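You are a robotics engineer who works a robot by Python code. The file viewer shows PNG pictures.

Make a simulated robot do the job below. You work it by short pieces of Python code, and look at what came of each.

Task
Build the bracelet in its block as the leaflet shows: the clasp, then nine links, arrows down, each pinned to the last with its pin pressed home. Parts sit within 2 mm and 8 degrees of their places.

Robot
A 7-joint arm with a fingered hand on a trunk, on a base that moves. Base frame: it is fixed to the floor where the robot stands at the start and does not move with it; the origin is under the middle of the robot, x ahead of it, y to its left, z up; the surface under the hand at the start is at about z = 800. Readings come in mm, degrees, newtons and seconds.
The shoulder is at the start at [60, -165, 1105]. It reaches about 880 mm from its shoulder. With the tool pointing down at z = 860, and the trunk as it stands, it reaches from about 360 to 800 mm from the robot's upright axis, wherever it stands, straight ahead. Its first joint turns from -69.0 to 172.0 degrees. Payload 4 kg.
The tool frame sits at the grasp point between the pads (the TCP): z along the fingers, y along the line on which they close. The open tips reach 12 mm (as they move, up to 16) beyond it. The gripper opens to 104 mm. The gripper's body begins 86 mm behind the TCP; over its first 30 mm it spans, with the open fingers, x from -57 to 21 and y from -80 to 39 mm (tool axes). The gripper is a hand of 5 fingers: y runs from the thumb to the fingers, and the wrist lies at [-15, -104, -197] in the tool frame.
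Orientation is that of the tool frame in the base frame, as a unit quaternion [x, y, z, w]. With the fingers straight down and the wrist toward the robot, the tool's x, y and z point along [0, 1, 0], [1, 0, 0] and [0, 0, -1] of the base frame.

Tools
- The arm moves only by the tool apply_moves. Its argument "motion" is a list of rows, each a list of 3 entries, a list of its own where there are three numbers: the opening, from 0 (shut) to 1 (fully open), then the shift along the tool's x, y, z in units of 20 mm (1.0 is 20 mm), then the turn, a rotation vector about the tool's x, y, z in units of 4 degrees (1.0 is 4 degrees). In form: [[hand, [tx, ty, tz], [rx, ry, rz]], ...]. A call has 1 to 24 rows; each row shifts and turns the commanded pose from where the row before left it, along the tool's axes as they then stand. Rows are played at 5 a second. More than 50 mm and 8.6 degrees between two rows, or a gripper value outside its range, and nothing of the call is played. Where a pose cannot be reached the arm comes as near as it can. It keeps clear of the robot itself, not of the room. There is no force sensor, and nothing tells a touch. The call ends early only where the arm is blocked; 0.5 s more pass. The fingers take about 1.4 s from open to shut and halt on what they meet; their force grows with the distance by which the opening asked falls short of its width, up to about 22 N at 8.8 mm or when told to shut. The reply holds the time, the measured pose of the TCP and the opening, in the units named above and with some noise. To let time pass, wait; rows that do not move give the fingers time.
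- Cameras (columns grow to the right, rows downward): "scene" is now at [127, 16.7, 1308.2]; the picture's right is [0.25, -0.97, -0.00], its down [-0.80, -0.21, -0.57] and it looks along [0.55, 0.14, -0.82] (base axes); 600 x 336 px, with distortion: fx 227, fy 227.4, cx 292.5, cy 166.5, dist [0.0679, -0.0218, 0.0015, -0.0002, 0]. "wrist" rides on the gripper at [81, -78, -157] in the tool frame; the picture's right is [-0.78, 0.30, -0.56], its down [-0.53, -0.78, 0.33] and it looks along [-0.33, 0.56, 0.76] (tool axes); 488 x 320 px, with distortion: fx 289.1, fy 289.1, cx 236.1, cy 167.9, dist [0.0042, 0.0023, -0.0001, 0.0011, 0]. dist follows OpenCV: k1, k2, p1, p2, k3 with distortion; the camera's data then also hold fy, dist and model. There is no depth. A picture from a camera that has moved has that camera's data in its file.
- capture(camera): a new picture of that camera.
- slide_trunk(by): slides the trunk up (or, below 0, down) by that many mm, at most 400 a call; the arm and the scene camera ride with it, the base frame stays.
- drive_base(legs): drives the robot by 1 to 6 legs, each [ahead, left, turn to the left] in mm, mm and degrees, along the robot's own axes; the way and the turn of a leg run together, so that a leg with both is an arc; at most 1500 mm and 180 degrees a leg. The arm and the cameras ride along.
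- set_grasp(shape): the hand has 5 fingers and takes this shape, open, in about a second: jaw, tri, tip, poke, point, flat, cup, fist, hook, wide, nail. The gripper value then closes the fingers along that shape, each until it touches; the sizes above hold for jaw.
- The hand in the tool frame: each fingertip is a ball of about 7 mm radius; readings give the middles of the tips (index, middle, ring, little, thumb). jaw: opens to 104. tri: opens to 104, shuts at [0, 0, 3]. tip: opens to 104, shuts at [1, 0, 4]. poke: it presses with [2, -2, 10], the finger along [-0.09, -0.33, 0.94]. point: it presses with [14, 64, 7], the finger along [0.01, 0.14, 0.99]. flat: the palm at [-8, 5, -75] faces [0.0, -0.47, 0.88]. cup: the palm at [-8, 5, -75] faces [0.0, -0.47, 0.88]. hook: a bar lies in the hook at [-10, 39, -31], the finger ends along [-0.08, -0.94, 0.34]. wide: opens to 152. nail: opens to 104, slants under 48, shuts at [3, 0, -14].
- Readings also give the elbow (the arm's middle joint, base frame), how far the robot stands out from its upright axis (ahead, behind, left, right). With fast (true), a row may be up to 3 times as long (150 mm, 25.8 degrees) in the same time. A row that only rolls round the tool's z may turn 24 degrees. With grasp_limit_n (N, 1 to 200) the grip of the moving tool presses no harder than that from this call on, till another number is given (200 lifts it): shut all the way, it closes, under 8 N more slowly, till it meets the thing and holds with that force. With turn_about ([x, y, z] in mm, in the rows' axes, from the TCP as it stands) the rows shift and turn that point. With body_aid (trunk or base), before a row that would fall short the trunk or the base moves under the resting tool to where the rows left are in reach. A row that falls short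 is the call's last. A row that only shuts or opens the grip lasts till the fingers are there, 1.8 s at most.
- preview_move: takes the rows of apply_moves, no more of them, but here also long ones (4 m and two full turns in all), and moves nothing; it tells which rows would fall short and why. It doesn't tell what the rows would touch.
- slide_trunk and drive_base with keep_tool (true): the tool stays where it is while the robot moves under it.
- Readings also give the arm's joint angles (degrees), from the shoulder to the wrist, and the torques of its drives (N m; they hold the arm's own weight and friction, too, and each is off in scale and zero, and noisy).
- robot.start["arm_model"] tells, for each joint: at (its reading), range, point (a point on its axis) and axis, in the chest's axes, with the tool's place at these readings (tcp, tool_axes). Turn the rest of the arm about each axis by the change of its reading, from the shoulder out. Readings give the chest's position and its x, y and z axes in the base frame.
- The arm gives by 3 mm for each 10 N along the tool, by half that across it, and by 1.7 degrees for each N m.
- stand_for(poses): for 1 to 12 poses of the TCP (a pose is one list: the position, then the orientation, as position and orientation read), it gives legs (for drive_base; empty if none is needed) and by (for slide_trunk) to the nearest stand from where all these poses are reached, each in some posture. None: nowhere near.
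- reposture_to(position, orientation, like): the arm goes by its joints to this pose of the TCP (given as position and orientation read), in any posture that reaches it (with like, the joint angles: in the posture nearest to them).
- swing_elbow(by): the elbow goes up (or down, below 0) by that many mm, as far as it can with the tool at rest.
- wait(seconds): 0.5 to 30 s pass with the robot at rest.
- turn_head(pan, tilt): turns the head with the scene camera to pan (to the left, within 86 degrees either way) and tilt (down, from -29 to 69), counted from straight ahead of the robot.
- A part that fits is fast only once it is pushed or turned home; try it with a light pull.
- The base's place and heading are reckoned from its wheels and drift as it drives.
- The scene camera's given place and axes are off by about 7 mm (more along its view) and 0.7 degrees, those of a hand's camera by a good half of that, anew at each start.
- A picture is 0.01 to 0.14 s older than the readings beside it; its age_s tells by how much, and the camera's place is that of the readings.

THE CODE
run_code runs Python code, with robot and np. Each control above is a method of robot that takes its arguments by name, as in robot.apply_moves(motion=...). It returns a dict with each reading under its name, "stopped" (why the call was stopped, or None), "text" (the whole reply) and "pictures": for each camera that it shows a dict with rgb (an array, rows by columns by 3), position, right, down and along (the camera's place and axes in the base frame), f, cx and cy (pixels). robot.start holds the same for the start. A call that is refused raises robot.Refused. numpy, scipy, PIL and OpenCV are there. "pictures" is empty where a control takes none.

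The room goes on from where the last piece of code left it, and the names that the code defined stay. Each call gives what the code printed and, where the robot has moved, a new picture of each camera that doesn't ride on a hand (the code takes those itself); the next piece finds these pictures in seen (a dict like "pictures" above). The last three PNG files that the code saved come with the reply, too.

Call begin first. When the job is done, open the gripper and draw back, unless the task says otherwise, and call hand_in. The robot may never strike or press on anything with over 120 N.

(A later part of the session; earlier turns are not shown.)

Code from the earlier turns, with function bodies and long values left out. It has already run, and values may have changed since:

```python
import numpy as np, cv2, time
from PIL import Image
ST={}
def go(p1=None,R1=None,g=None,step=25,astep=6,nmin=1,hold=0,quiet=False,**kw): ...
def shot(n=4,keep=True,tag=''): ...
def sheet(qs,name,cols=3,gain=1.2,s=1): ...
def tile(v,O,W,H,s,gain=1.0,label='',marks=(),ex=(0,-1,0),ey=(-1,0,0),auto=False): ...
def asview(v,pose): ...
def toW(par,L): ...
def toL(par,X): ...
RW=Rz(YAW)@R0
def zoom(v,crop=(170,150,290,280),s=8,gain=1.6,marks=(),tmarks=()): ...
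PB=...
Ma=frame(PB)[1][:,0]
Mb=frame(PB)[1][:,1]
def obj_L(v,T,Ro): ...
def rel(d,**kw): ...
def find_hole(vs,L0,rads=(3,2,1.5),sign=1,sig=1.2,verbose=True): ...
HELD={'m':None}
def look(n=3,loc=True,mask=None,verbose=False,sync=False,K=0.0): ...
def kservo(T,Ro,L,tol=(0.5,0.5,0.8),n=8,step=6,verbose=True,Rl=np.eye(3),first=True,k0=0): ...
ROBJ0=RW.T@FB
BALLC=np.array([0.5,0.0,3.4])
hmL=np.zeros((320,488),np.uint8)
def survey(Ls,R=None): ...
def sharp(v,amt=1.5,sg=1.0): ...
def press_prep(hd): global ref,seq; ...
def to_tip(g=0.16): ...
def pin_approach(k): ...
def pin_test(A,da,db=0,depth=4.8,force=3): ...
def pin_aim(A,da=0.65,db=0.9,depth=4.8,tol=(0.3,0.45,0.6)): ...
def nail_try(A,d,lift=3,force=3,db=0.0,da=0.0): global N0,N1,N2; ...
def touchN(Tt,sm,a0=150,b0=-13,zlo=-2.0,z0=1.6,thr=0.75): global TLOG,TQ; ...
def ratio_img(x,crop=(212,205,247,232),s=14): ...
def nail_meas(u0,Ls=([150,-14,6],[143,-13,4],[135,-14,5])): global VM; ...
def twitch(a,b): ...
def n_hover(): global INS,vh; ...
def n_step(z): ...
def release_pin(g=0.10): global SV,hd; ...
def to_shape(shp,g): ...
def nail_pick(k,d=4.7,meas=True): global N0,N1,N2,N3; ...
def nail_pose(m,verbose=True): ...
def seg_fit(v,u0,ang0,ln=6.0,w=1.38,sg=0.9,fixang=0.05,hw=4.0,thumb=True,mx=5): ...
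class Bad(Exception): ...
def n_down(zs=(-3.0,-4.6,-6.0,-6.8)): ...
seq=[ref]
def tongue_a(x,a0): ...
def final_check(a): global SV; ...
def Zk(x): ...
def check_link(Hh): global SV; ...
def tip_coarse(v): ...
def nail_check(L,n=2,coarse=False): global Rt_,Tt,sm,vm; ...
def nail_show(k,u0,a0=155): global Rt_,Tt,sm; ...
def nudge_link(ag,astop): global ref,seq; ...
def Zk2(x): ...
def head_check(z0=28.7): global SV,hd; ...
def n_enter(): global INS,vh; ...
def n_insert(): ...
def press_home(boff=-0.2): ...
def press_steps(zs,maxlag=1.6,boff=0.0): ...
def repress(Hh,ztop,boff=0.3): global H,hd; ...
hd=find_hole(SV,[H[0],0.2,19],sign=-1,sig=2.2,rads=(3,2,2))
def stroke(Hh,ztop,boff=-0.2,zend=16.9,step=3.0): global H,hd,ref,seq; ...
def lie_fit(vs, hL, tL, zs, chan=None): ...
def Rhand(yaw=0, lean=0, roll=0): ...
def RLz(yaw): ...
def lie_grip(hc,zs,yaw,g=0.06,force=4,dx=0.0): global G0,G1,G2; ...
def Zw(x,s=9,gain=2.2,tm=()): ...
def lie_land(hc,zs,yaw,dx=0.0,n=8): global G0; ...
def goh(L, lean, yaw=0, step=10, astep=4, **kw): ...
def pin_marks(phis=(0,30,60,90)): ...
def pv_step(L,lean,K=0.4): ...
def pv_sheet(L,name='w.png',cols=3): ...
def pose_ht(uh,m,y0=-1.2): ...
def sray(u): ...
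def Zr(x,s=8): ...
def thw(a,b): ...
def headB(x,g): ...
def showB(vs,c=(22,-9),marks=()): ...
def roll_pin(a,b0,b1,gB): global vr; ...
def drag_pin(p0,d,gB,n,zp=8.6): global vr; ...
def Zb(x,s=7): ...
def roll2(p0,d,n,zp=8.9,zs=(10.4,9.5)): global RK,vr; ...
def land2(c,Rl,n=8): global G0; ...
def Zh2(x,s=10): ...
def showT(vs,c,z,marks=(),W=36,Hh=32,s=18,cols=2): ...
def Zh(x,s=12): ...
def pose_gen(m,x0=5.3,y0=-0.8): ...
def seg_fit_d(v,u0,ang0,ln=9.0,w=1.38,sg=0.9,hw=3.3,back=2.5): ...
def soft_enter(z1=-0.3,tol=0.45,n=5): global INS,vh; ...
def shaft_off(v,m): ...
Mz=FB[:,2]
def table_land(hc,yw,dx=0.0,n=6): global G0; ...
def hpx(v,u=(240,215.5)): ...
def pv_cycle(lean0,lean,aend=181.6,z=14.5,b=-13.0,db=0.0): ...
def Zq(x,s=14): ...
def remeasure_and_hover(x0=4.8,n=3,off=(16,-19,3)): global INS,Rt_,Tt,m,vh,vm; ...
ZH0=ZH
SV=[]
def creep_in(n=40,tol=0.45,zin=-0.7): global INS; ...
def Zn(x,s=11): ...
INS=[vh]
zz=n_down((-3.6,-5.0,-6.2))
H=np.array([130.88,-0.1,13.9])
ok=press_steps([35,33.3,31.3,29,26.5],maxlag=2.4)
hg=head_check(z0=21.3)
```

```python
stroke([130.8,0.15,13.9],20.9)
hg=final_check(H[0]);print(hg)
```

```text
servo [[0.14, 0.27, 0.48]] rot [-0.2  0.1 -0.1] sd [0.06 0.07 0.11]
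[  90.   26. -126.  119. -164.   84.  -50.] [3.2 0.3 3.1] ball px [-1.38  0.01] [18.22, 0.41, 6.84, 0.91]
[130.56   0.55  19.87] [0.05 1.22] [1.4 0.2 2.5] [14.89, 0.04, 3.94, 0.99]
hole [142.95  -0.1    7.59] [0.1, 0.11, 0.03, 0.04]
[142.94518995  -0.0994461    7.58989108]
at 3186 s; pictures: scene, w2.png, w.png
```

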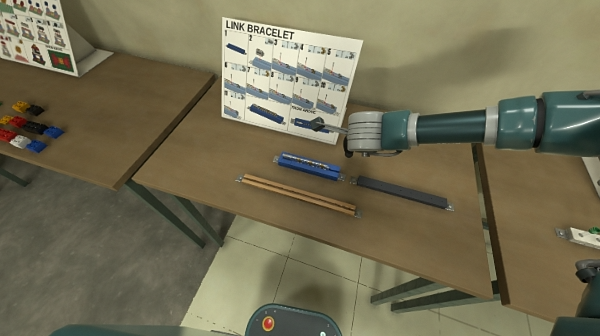

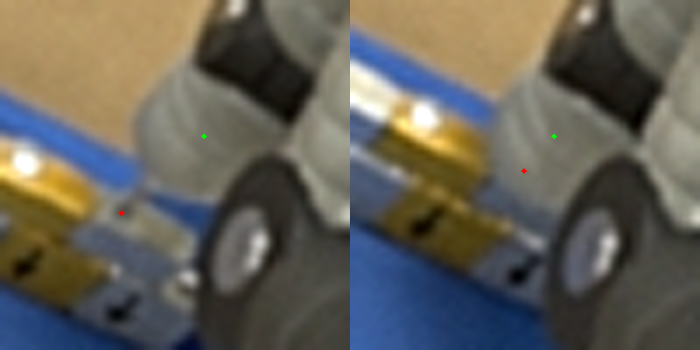

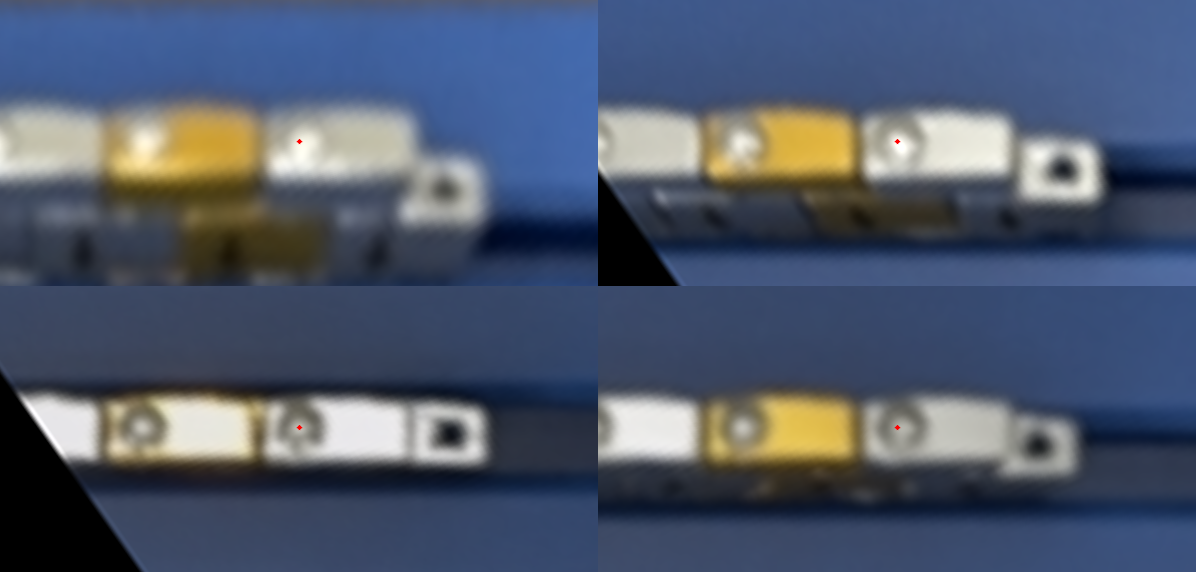

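```python
to_tip(g=0.5)
FV=[]
for a in (25,70,118):
    FV.append(survey([(a+84,74,42),(a+62,-30,42),(a+115,20,42),(a+55,45,42)]))
rows_=[]
for j in (0,1,3):
    rows_.append(np.concatenate([tile(asview(FV[i][j],FV[i][j]['pose']),toW(PB,[c,0,13.9]),54,24,11,ex=Ma,ey=-Mb,auto=True,marks=[toW(PB,[35+12*k,0,13.9]) for k in range(9)]) for i,c in enumerate((21,75,129))],1))
Image.fromarray(np.concatenate(rows_,0)).save('w.png')
```

```text
[[-0.3, 33.2, 4.3], [-9.2, -3.8, -47.1], [-24.8, -6.9, -54.8], [-36.0, -8.7, -61.9], [-0.8, -34.4, 3.1]]
at 3212 s; pictures: scene, w.png
```

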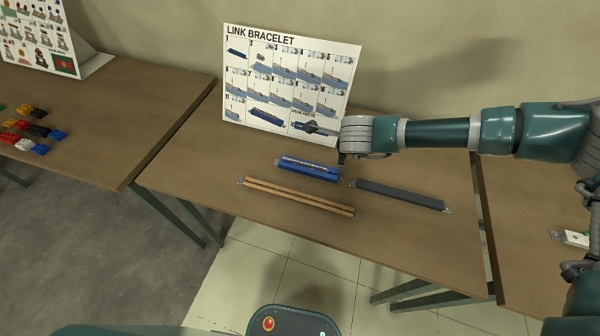

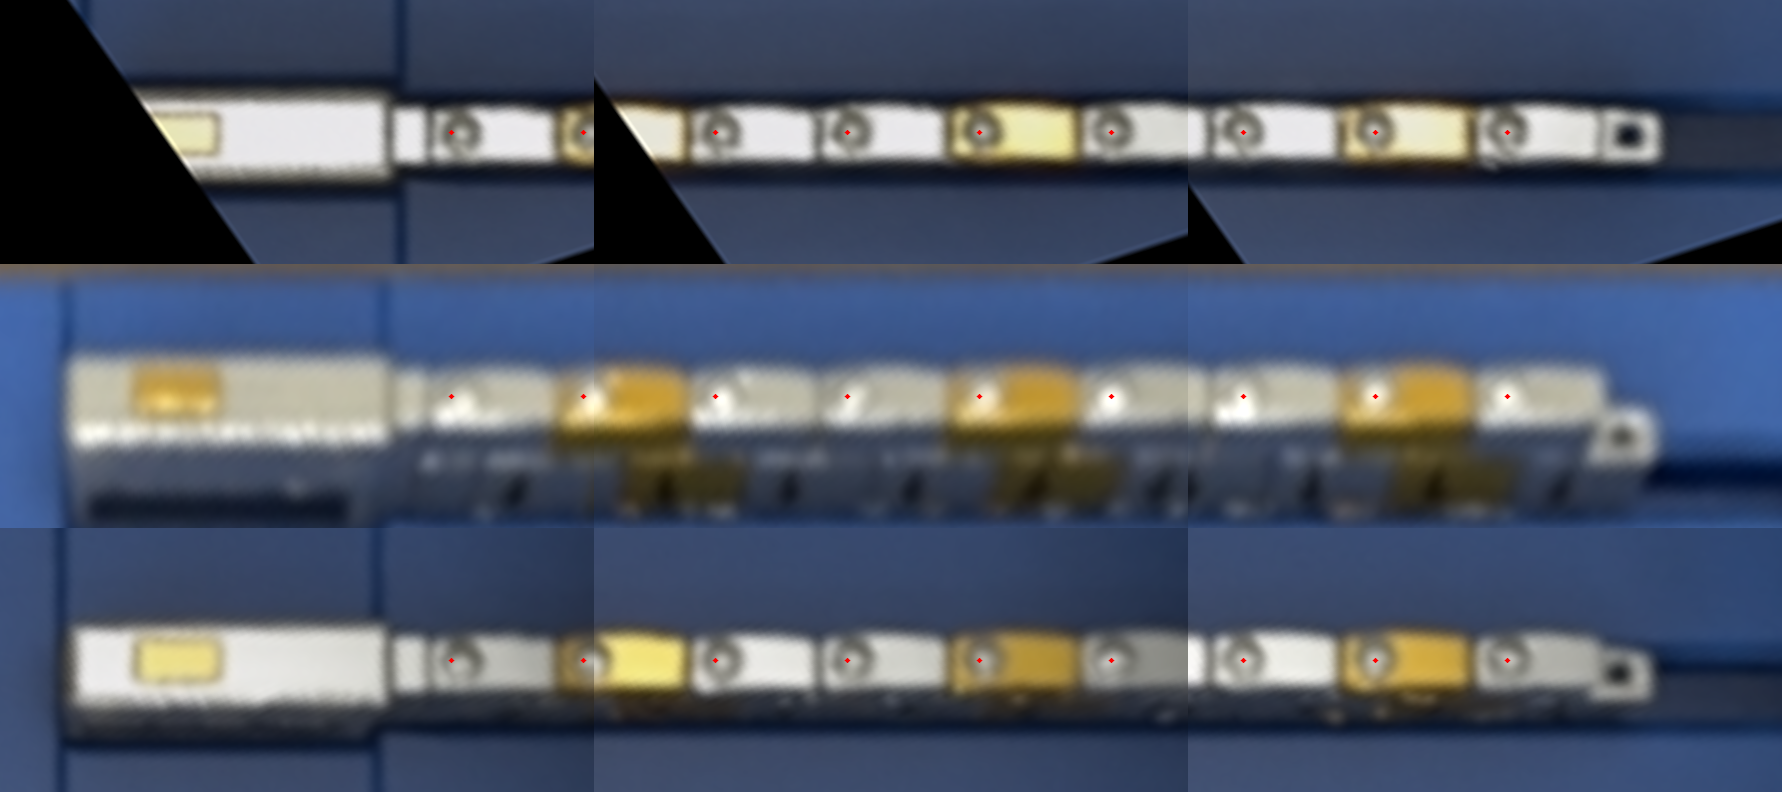

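```python
HELD['m']=None;A=np.array([130.9,-0.05,13.9])
go(toW(PB,A+[6,0,45]),RW,g=0.16,quiet=True,step=12,hold=2)
v=kservo(BALLC,ROBJ0,A+[6,0,13],tol=(1.0,1.0,1.5),n=3,step=10)
v=kservo(BALLC,ROBJ0,A+[6,0.6,-3.3],tol=(0.6,0.45,0.5),k0=1,n=14,first=False)
Q0=look(n=6);print(obj_L(Q0,BALLC,ROBJ0)[0].round(2))
go(g=0.0,hold=2,grasp_limit_n=3,quiet=True);HELD['m']=hmL;Q1=look(n=6);print(obj_L(Q1,BALLC,ROBJ0)[0].round(2),Q1['tips'][[0,4]].ravel())
def Tq(v): return tile(asview(v,v['pose']),toW(PB,[112,0,13.9]),60,20,14,ex=Ma,ey=-Mb,auto=True,marks=[toW(PB,[36.1+12*k,0,13.9]) for k in range(9)])
sheet([Tq(Q0),Tq(Q1)],'w.png',cols=1)
```

```text
servo [[0.88, 1.36, -0.13], [0.38, -0.04, 1.5]] rot [-0.1  0.1 -0.1] sd [0.06 0.04 0.1 ]
 servo [[0.26, -1.79, -0.28], [-0.06, -0.97, 0.19], [0.56, 0.7, 0.25], [0.72, 0.46, -0.26], [0.78, 0.26, 0.31], [-0.16, 0.13, -0.22]] rot [-0.1  0.1 -0.1] sd [0.05 0.04 0.11]
[136.77   0.67  10.39]
[136.84   0.26  10.21] [ 1.1  9.1  4.3 -0.3 -7.4  4.1]
at 3226 s; pictures: scene, w.png
```

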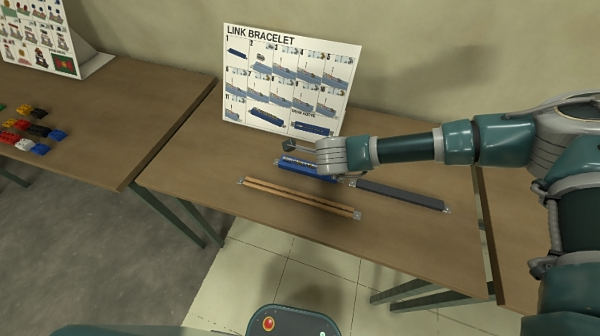

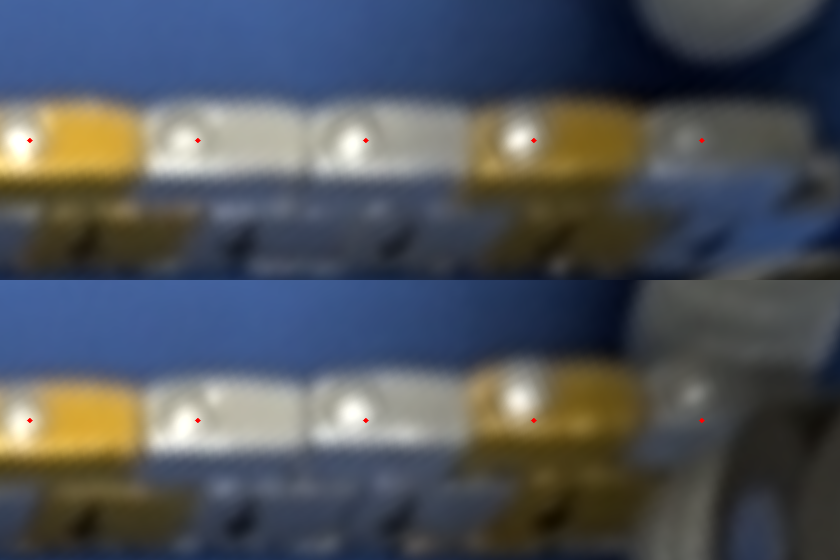

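```python
rel([0.6,-1.2,0],step=0.7);Q2=look(n=6);print(obj_L(Q2,BALLC,ROBJ0)[0].round(2),Q2['tq'][:4])
rel([0.6,0,0],step=0.7);Q3=look(n=6);print(obj_L(Q3,BALLC,ROBJ0)[0].round(2),Q3['tq'][:4])
sheet([Tq(Q0),Tq(Q2),Tq(Q3)],'w.png',cols=1)
```

```text
[137.49   0.24   9.99] [19.62, 1.24, 7.16, 0.42]
[137.67   0.26   9.97] [19.22, 0.79, 7.05, 0.0]
at 3228 s; pictures: scene, w.png
```

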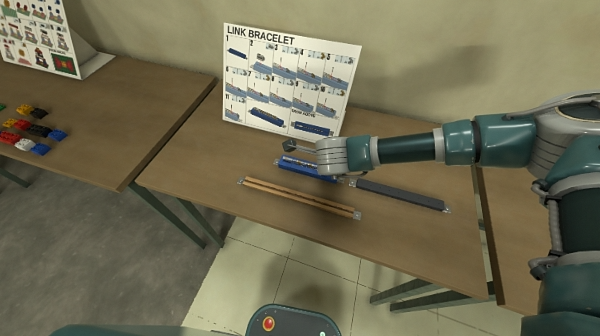

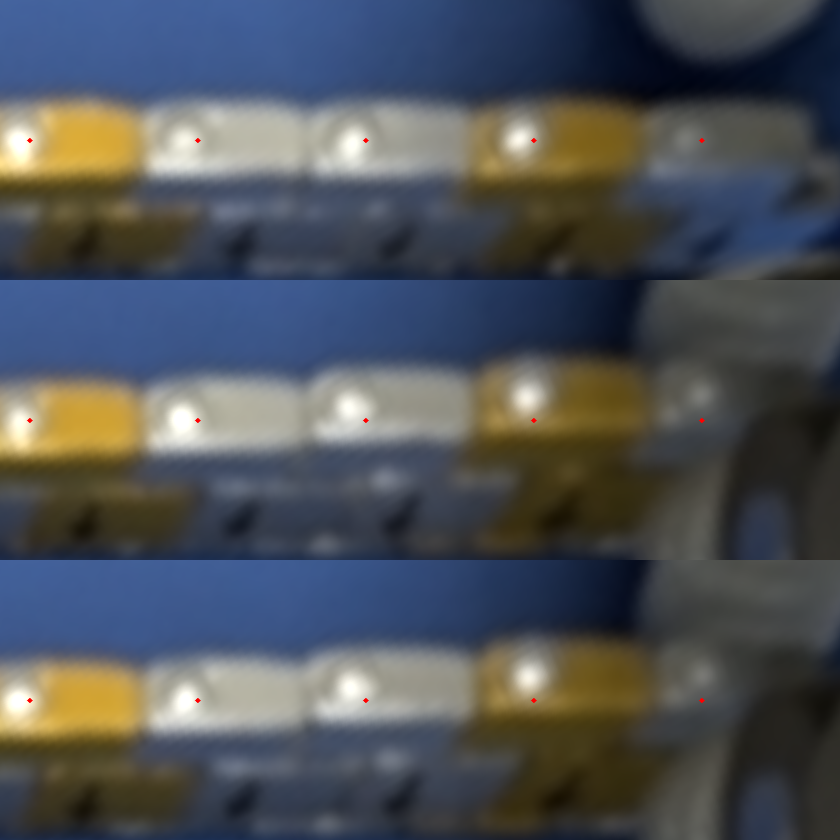

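```python
rel([0.55,-0.8,0.2],step=0.7);Q4=look(n=6);print(obj_L(Q4,BALLC,ROBJ0)[0].round(2),Q4['tq'][:4],Q4['tips'][[0,4]].ravel())
sheet([Tq(Q0),Tq(Q3),Tq(Q4)],'w.png',cols=1)
```

```text
[138.99  -0.13  10.83] [19.7, 0.59, 7.58, 0.5] [ 0.6  8.6  3.4  0.  -6.3  4. ]
at 3230 s; pictures: scene, w.png
```

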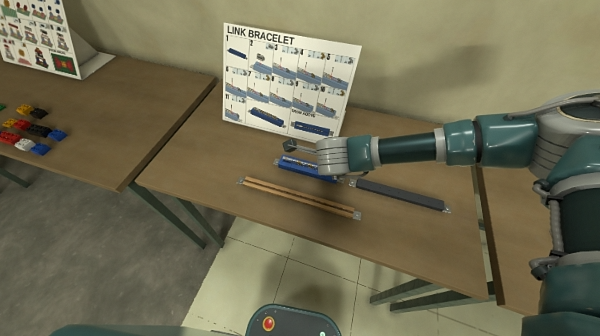

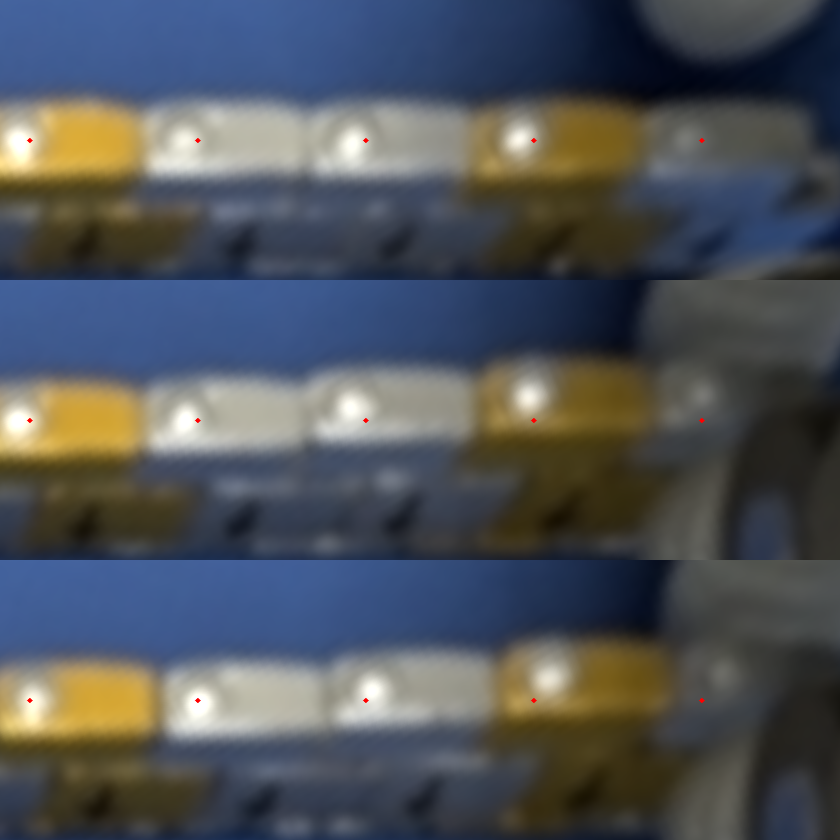

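```python
rel([-0.3,0,-0.5],step=0.7)
go(g=0.16,hold=2,quiet=True);HELD['m']=None
rel([0,0,22],step=5)
FV=[]
for a in (18,66,118):
    FV.append(survey([(a+80,70,45),(a+62,-30,42),(a+110,20,42),(a+55,45,42)]))
rows_=[]
for j in (0,1,3):
    rows_.append(np.concatenate([tile(asview(FV[i][j],FV[i][j]['pose']),toW(PB,[c,0,13.9]),54,24,11,ex=Ma,ey=-Mb,auto=True,marks=[toW(PB,[36.1+12*k,0,13.9]) for k in range(9)]) for i,c in enumerate((23,77,131))],1))
Image.fromarray(np.concatenate(rows_,0)).save('w.png')
print(find_hole(FV[2],[144.3,0,7.6]))
```

```text
hole [144.22  -0.02   7.62] [0.09, 0.11, 0.07, 0.12]
[144.22352049  -0.0231071    7.62103425]
at 3254 s; pictures: scene, w.png
```

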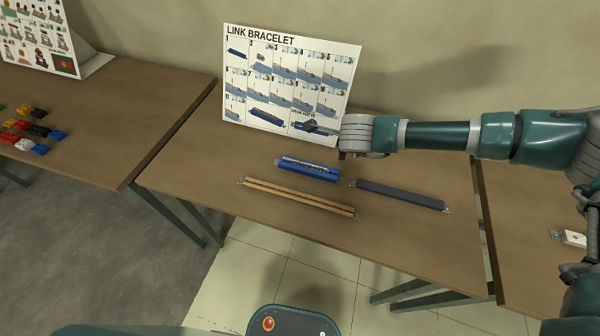

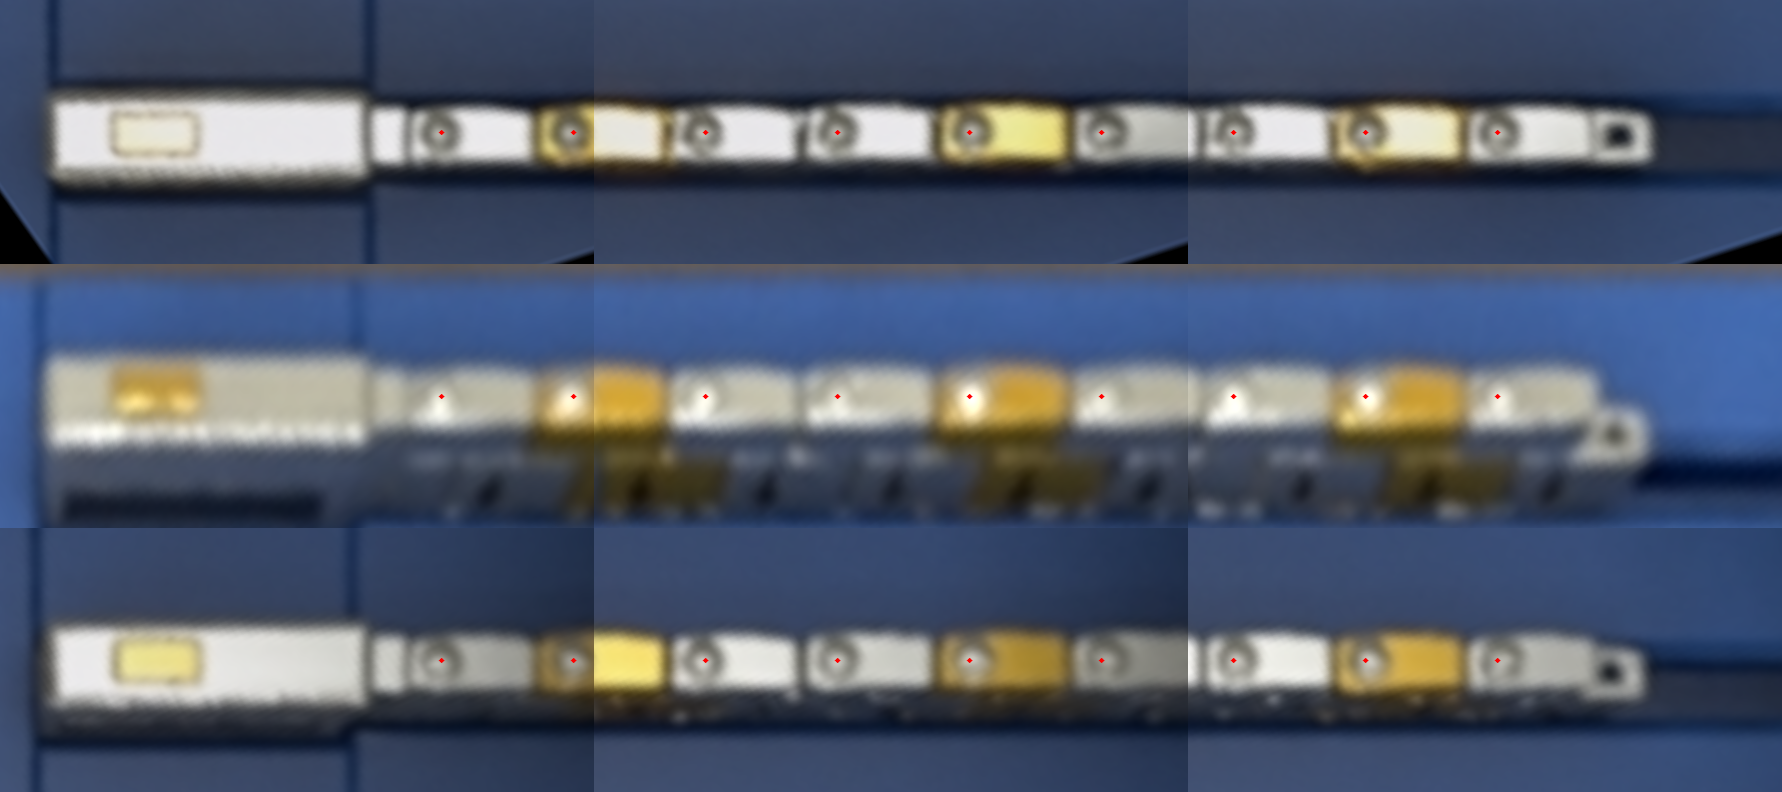

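```python
goh([205,-12,55],0,step=15);x=look(n=2,K=0.7)
print(goh([200,-12,26],48,preview=True).split('\n')[0][:120])
goh([202,-12,40],48,step=8,astep=4);goh([200,-12,26],48,step=5);vs_=look(n=16)
print(toL(PB,vs_['pose'][1]).round())
goh([170,-12,42],48,step=6);vs2=look(n=16)
Image.fromarray(np.concatenate([tile(asview(v,v['pose']),toW(PB,[76,-3.2,9]),160,26,11,ex=Ma,ey=-Mz,auto=True) for v in (vs_,vs2)],0)).save('w.png')
goh([190,-12,70],48,step=8);goh([170,0,90],0,step=10,astep=5)
go(toW(PB,[130,40,130]),RW,quiet=True,step=15);vL=shot(n=10,keep=False)
Image.fromarray(zoom(sharp(vL,1),crop=(0,0,330,230),s=5,gain=1.4)).save('w2.png')
```

```text
every row is in reach
[ 30. -94.  67.]
at 3269 s; pictures: scene, w.png, w2.png
```

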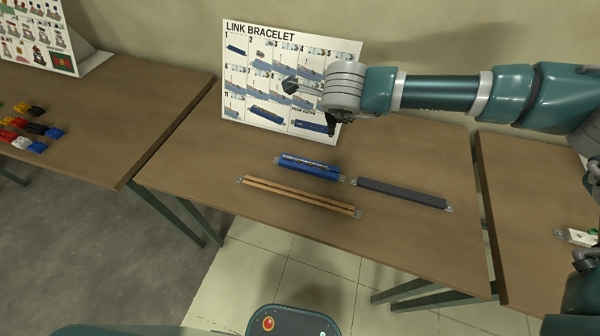

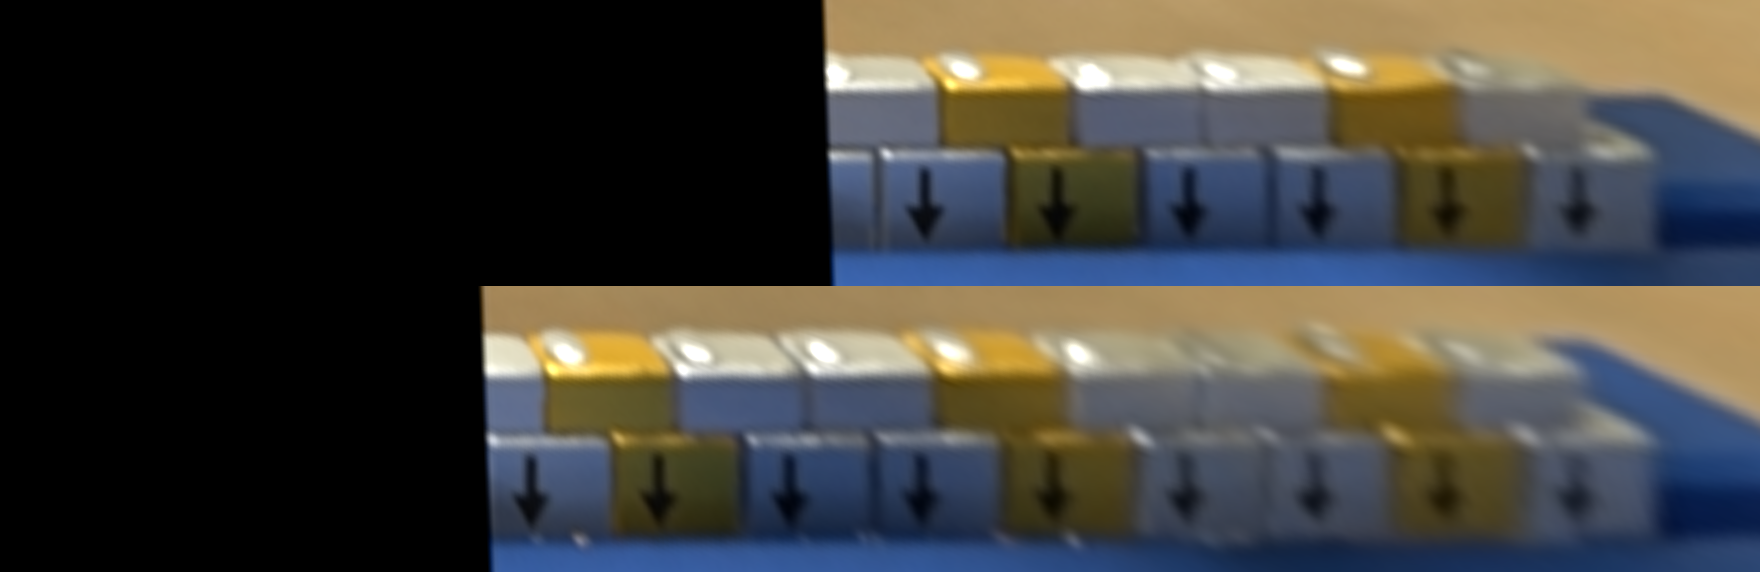

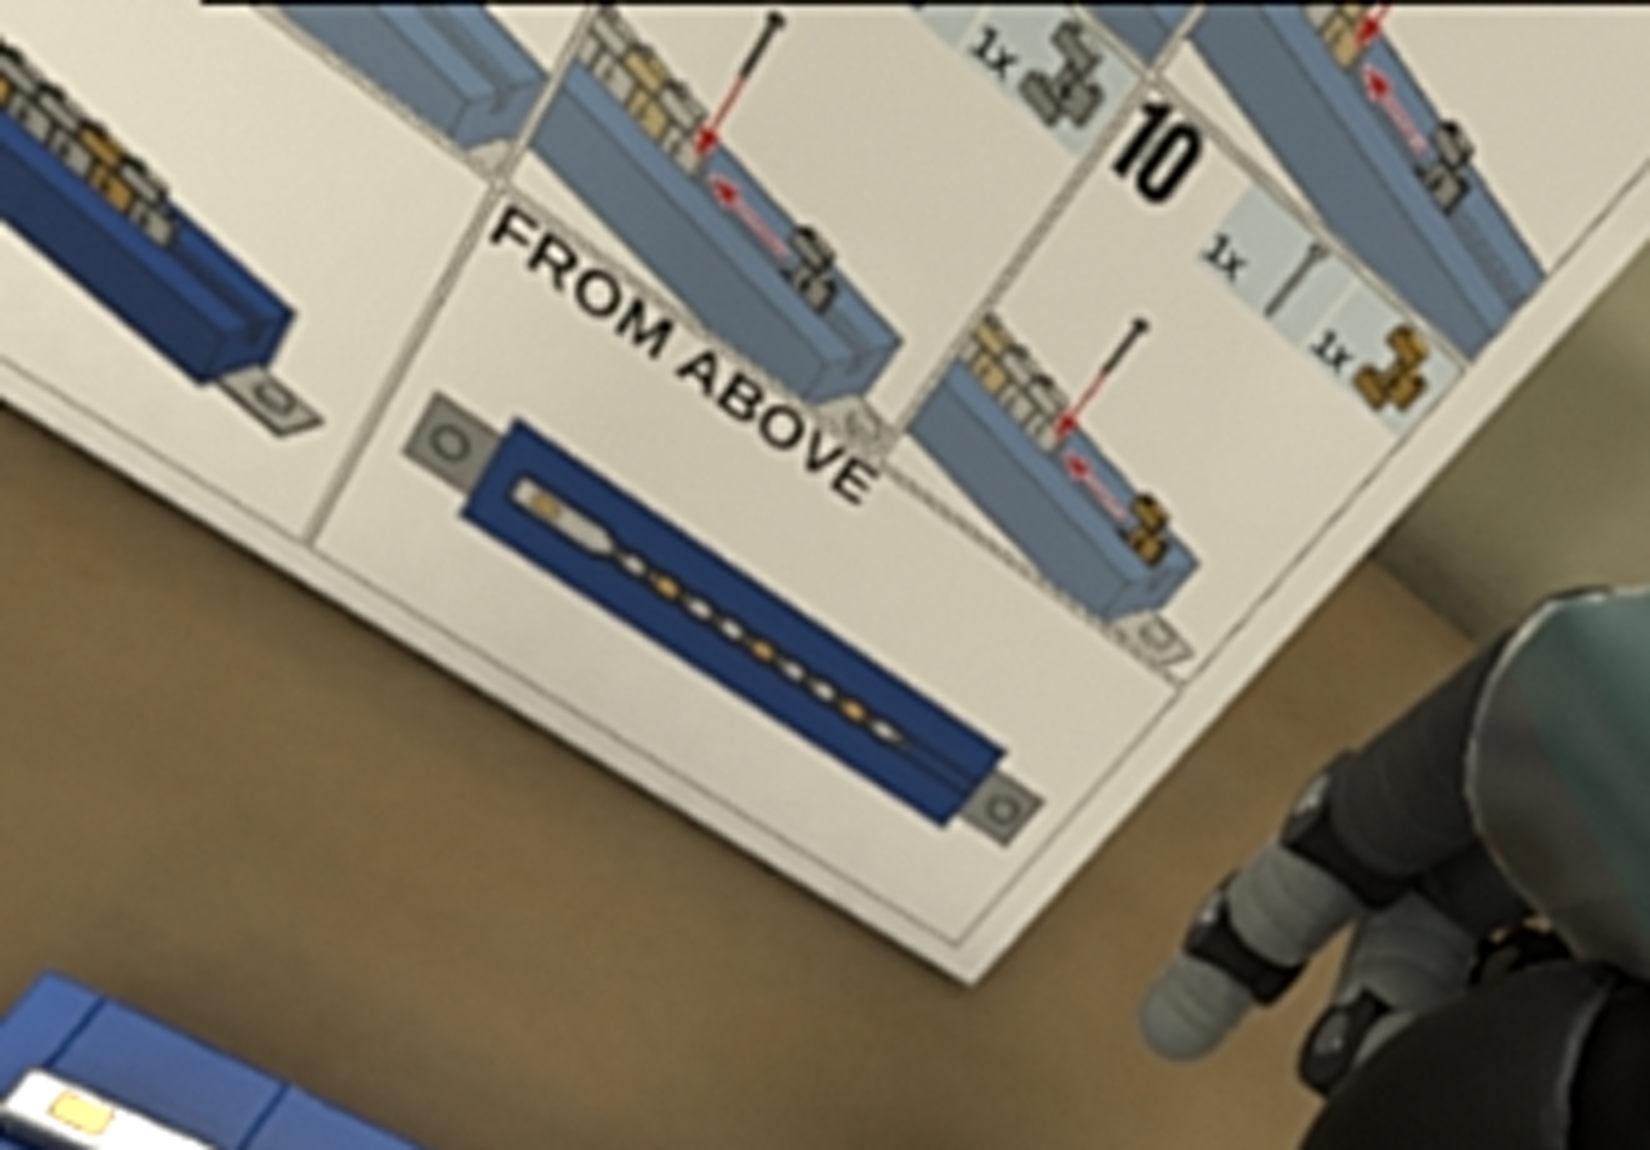

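```python
def side(v,c=108,W=80,s=22): return tile(asview(v,v['pose']),toW(PB,[c,0,13.5]),W,12,s,ex=Ma,ey=-Mz,auto=True,marks=[toW(PB,[36.1+12*k,0,13.9]) for k in range(9)])
go(toW(PB,[200,0,90]),RW,quiet=True,step=15)
goh([235,-12,55],0,step=15);x=look(n=2,K=0.7)
goh([235,-12,45],48,step=8,astep=4);goh([232,-12,24],48,step=5);vs3=look(n=20);print(toL(PB,vs3['pose'][1]).round())
Image.fromarray(np.concatenate([side(v) for v in (vs3,vs_,vs2)]+[side(vs2,c=70)],0)).save('w.png')
goh([232,-12,55],48,step=8);goh([200,0,70],0,step=10,astep=5)
```

```text
[ 61. -94.  66.]
at 3281 s; pictures: scene, w.png
```

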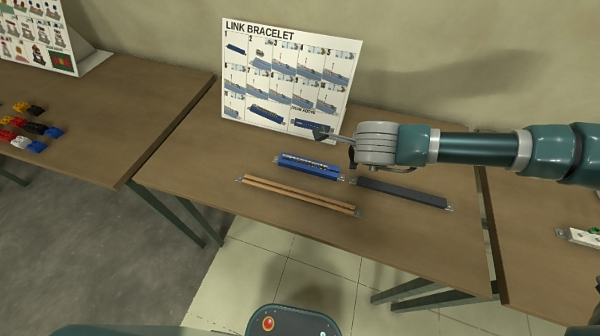

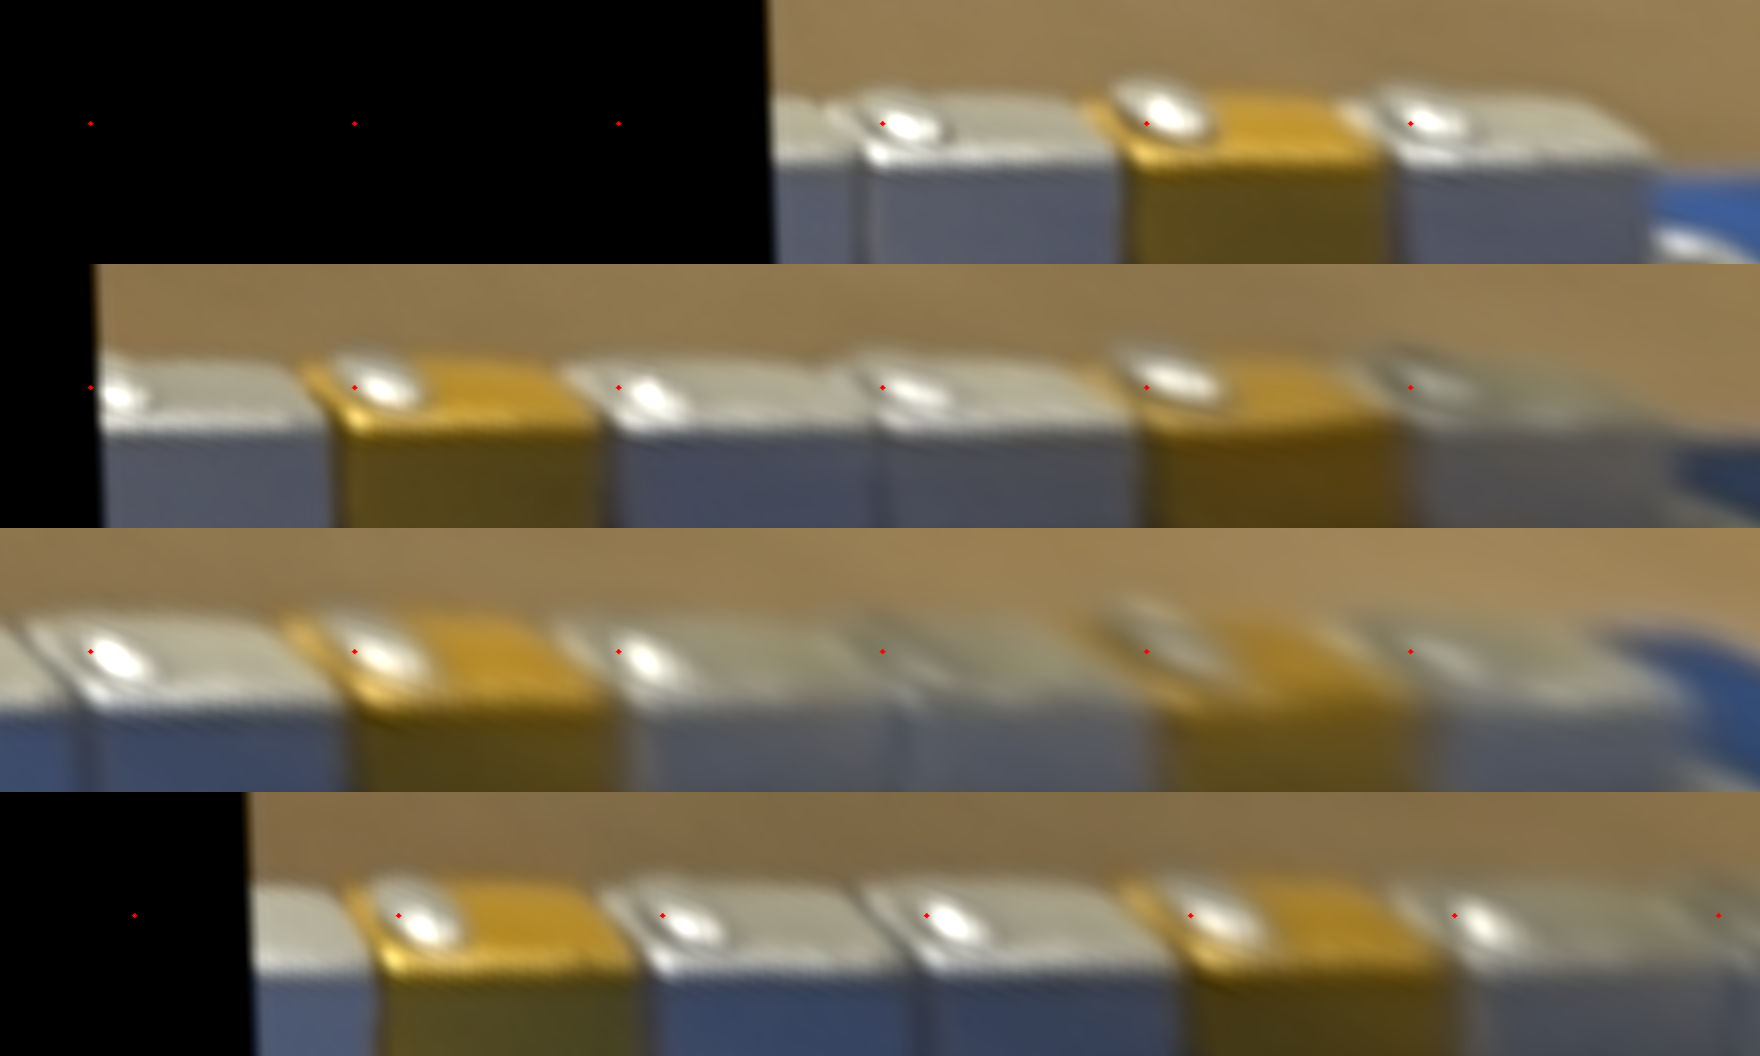

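```python
stroke([120.35,-0.05,13.9],14.6,zend=15.5);sA=seq
stroke([132.3,-0.05,13.9],14.4,zend=15.5);sB=seq
sheet([Zk(x) for x in sA+sB],'w2.png',cols=4)
def side_view(a,z=24):
    go(toW(PB,[min(a,200),0,85]),RW,quiet=True,step=15)
    if ST['r']['shape']!='tip': to_tip(0.16)
    goh([a,-12,62],0,step=15);look(n=2,K=0.7)
    goh([a,-12,z+25],48,step=8,astep=4);goh([a,-12,z],48,step=5);v=look(n=20)
    return v
def side_out(a): goh([a,-12,62],48,step=8);goh([a,-5,75],0,step=10,astep=5)
vs4=side_view(232);goh([200,-12,26],48,step=6);vs5=look(n=20);side_out(200)
Image.fromarray(np.concatenate([side(v) for v in (vs3,vs4,vs_,vs5)],0)).save('w.png')
```

```text
servo [[-0.44, -0.7, -0.72], [-0.47, -0.8, -0.8], [0.35, 0.36, 0.8], [0.42, 0.09, 0.19]] rot [-0.1 -0.  -0. ] sd [0.05 0.07 0.1 ]
[  90.   23. -127.  118. -163.   84.  -50.] [ 1.4 -0.2  3.1] ball px [-0.77  0.72] [18.63, 0.25, 6.39, 1.0]
[119.97   0.64  19.79] [-0.49  1.53] [ 1.4 -0.2  3.1] [14.86, -0.08, 4.18, 0.79]
 servo [[0.14, -0.27, -0.54]] rot [-0.1 -0.  -0.1] sd [0.06 0.07 0.11]
[  91.   25. -128.  119. -164.   83.  -49.] [2.1 1.7 3.4] ball px [-1.6  -0.14] [18.16, 0.09, 6.27, 0.71]
[131.61  -0.87  19.36] [-0.32  1.  ] [1.4 1.9 3.8] [14.65, 0.21, 3.15, 0.75]
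[[0.0, 15.1, 3.8], [-7.7, -4.3, -47.1], [-25.6, -6.7, -55.1], [-36.6, -8.3, -62.2], [0.7, -17.2, 2.5]]
at 3331 s; pictures: scene, w2.png, w.png
```

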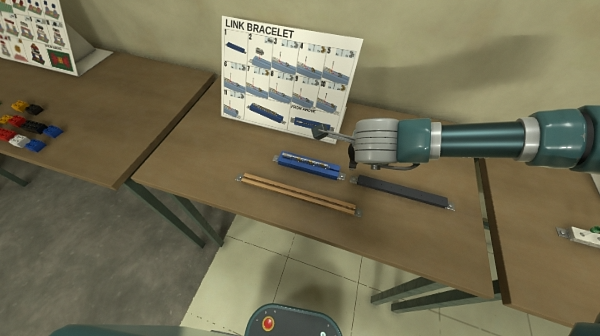

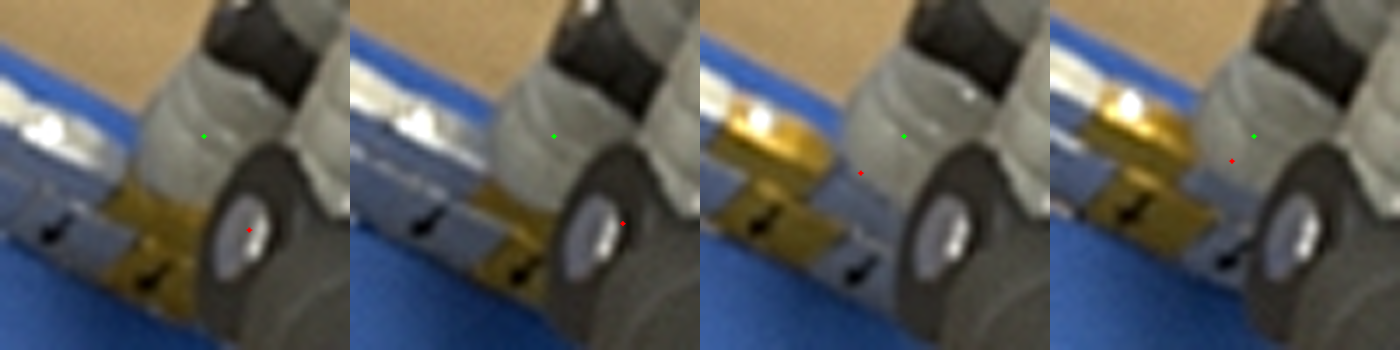

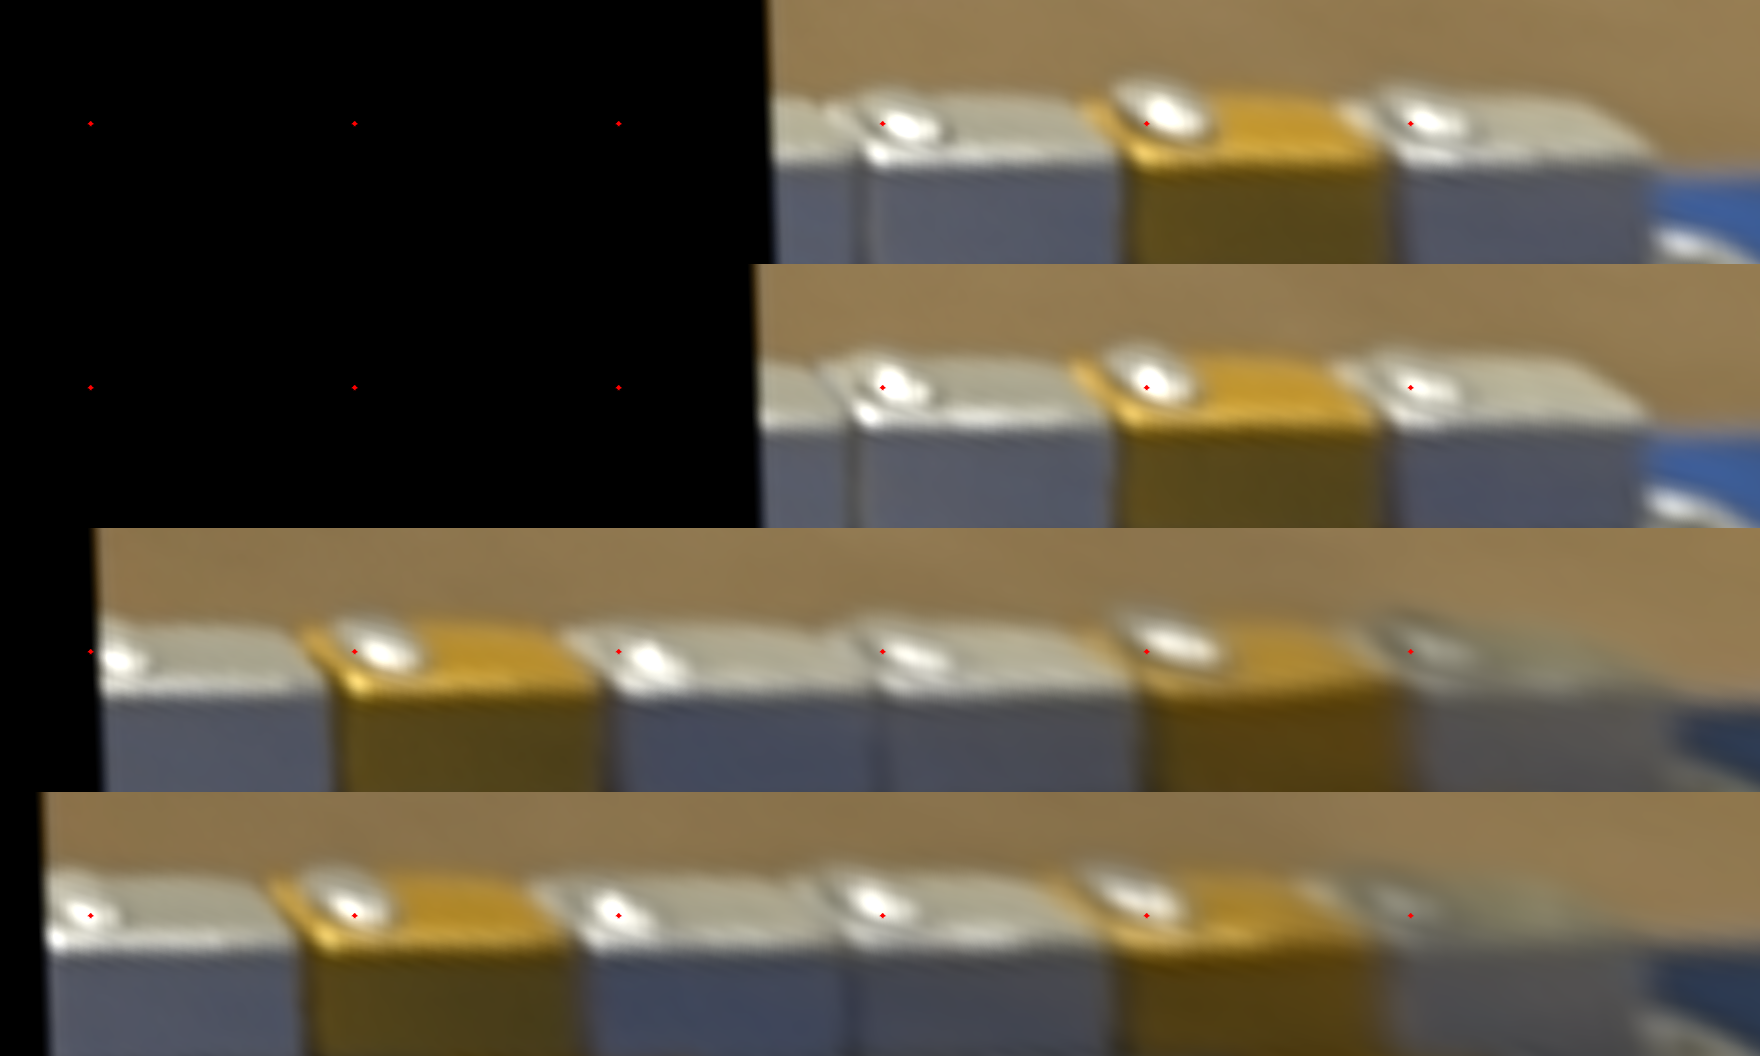

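```python
SS=[]
for a in (120.3,108.2,84.15):
    stroke([a+0.3,-0.05,13.9],14.5,zend=14.0,boff=-0.1);SS+=seq
sheet([Zk(x) for x in SS],'w2.png',cols=4)
vs6=side_view(232);goh([200,-12,26],48,step=6);vs7=look(n=20);goh([150,-12,42],48,step=6);vs8=look(n=20);side_out(170)
Image.fromarray(np.concatenate([side(v) for v in (vs4,vs6,vs5,vs7)]+[side(vs8,c=62)],0)).save('w.png')
```

```text
servo [[-0.17, -1.46, -0.05], [-0.23, -1.5, -0.06], [-0.53, -0.41, 0.42], [-0.69, 0.74, -1.03], [-1.5, 0.08, -0.28], [-0.51, 0.27, 0.17], [-0.37, 0.1, -0.27]] rot [-0.2 -0.1 -0. ] sd [0.05 0.07 0.1 ]
[  89.   24. -125.  118. -164.   84.  -51.] [ 1.6 -0.2  3. ] ball px [-0.76  1.27] [18.61, 0.02, 6.65, 0.84]
[121.02   0.65  17.51] [ 0.43 -0.72] [ 1.6 -0.8  3. ] [15.25, -0.1, 3.73, 0.57]
 servo [[-0.21, -0.3, -0.11]] rot [-0.2 -0.1  0. ] sd [0.05 0.08 0.12]
[  90.   20. -127.  116. -162.   84.  -48.] [ 3.1 -1.2  2.8] ball px [0.47 0.52] [18.62, 0.09, 6.56, 0.67]
[109.61   0.59  16.95] [-0.12  0.75] [ 1.6 -0.8  2.6] [14.47, 0.47, 3.23, 0.37]
 servo [[0.23, -1.02, 0.54], [0.01, -0.31, 1.45], [-0.13, 0.38, 0.11]] rot [-0.1 -0.1  0. ] sd [0.04 0.07 0.1 ]
[  90.   17. -125.  114. -160.   85.  -49.] [1.5 1.1 3.4] ball px [-1.58  0.89] [18.69, 0.25, 6.91, 0.49]
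[83.53  1.47 18.84] [-1.34  3.86] [ 2.7 -1.3  2.1] [13.85, -0.07, 3.13, 0.86]
[[1.1, 15.3, 4.1], [-8.5, -4.3, -47.7], [-24.8, -6.4, -56.3], [-36.3, -7.9, -62.0], [0.3, -15.9, 3.4]]
at 3402 s; pictures: scene, w2.png, w.png
```

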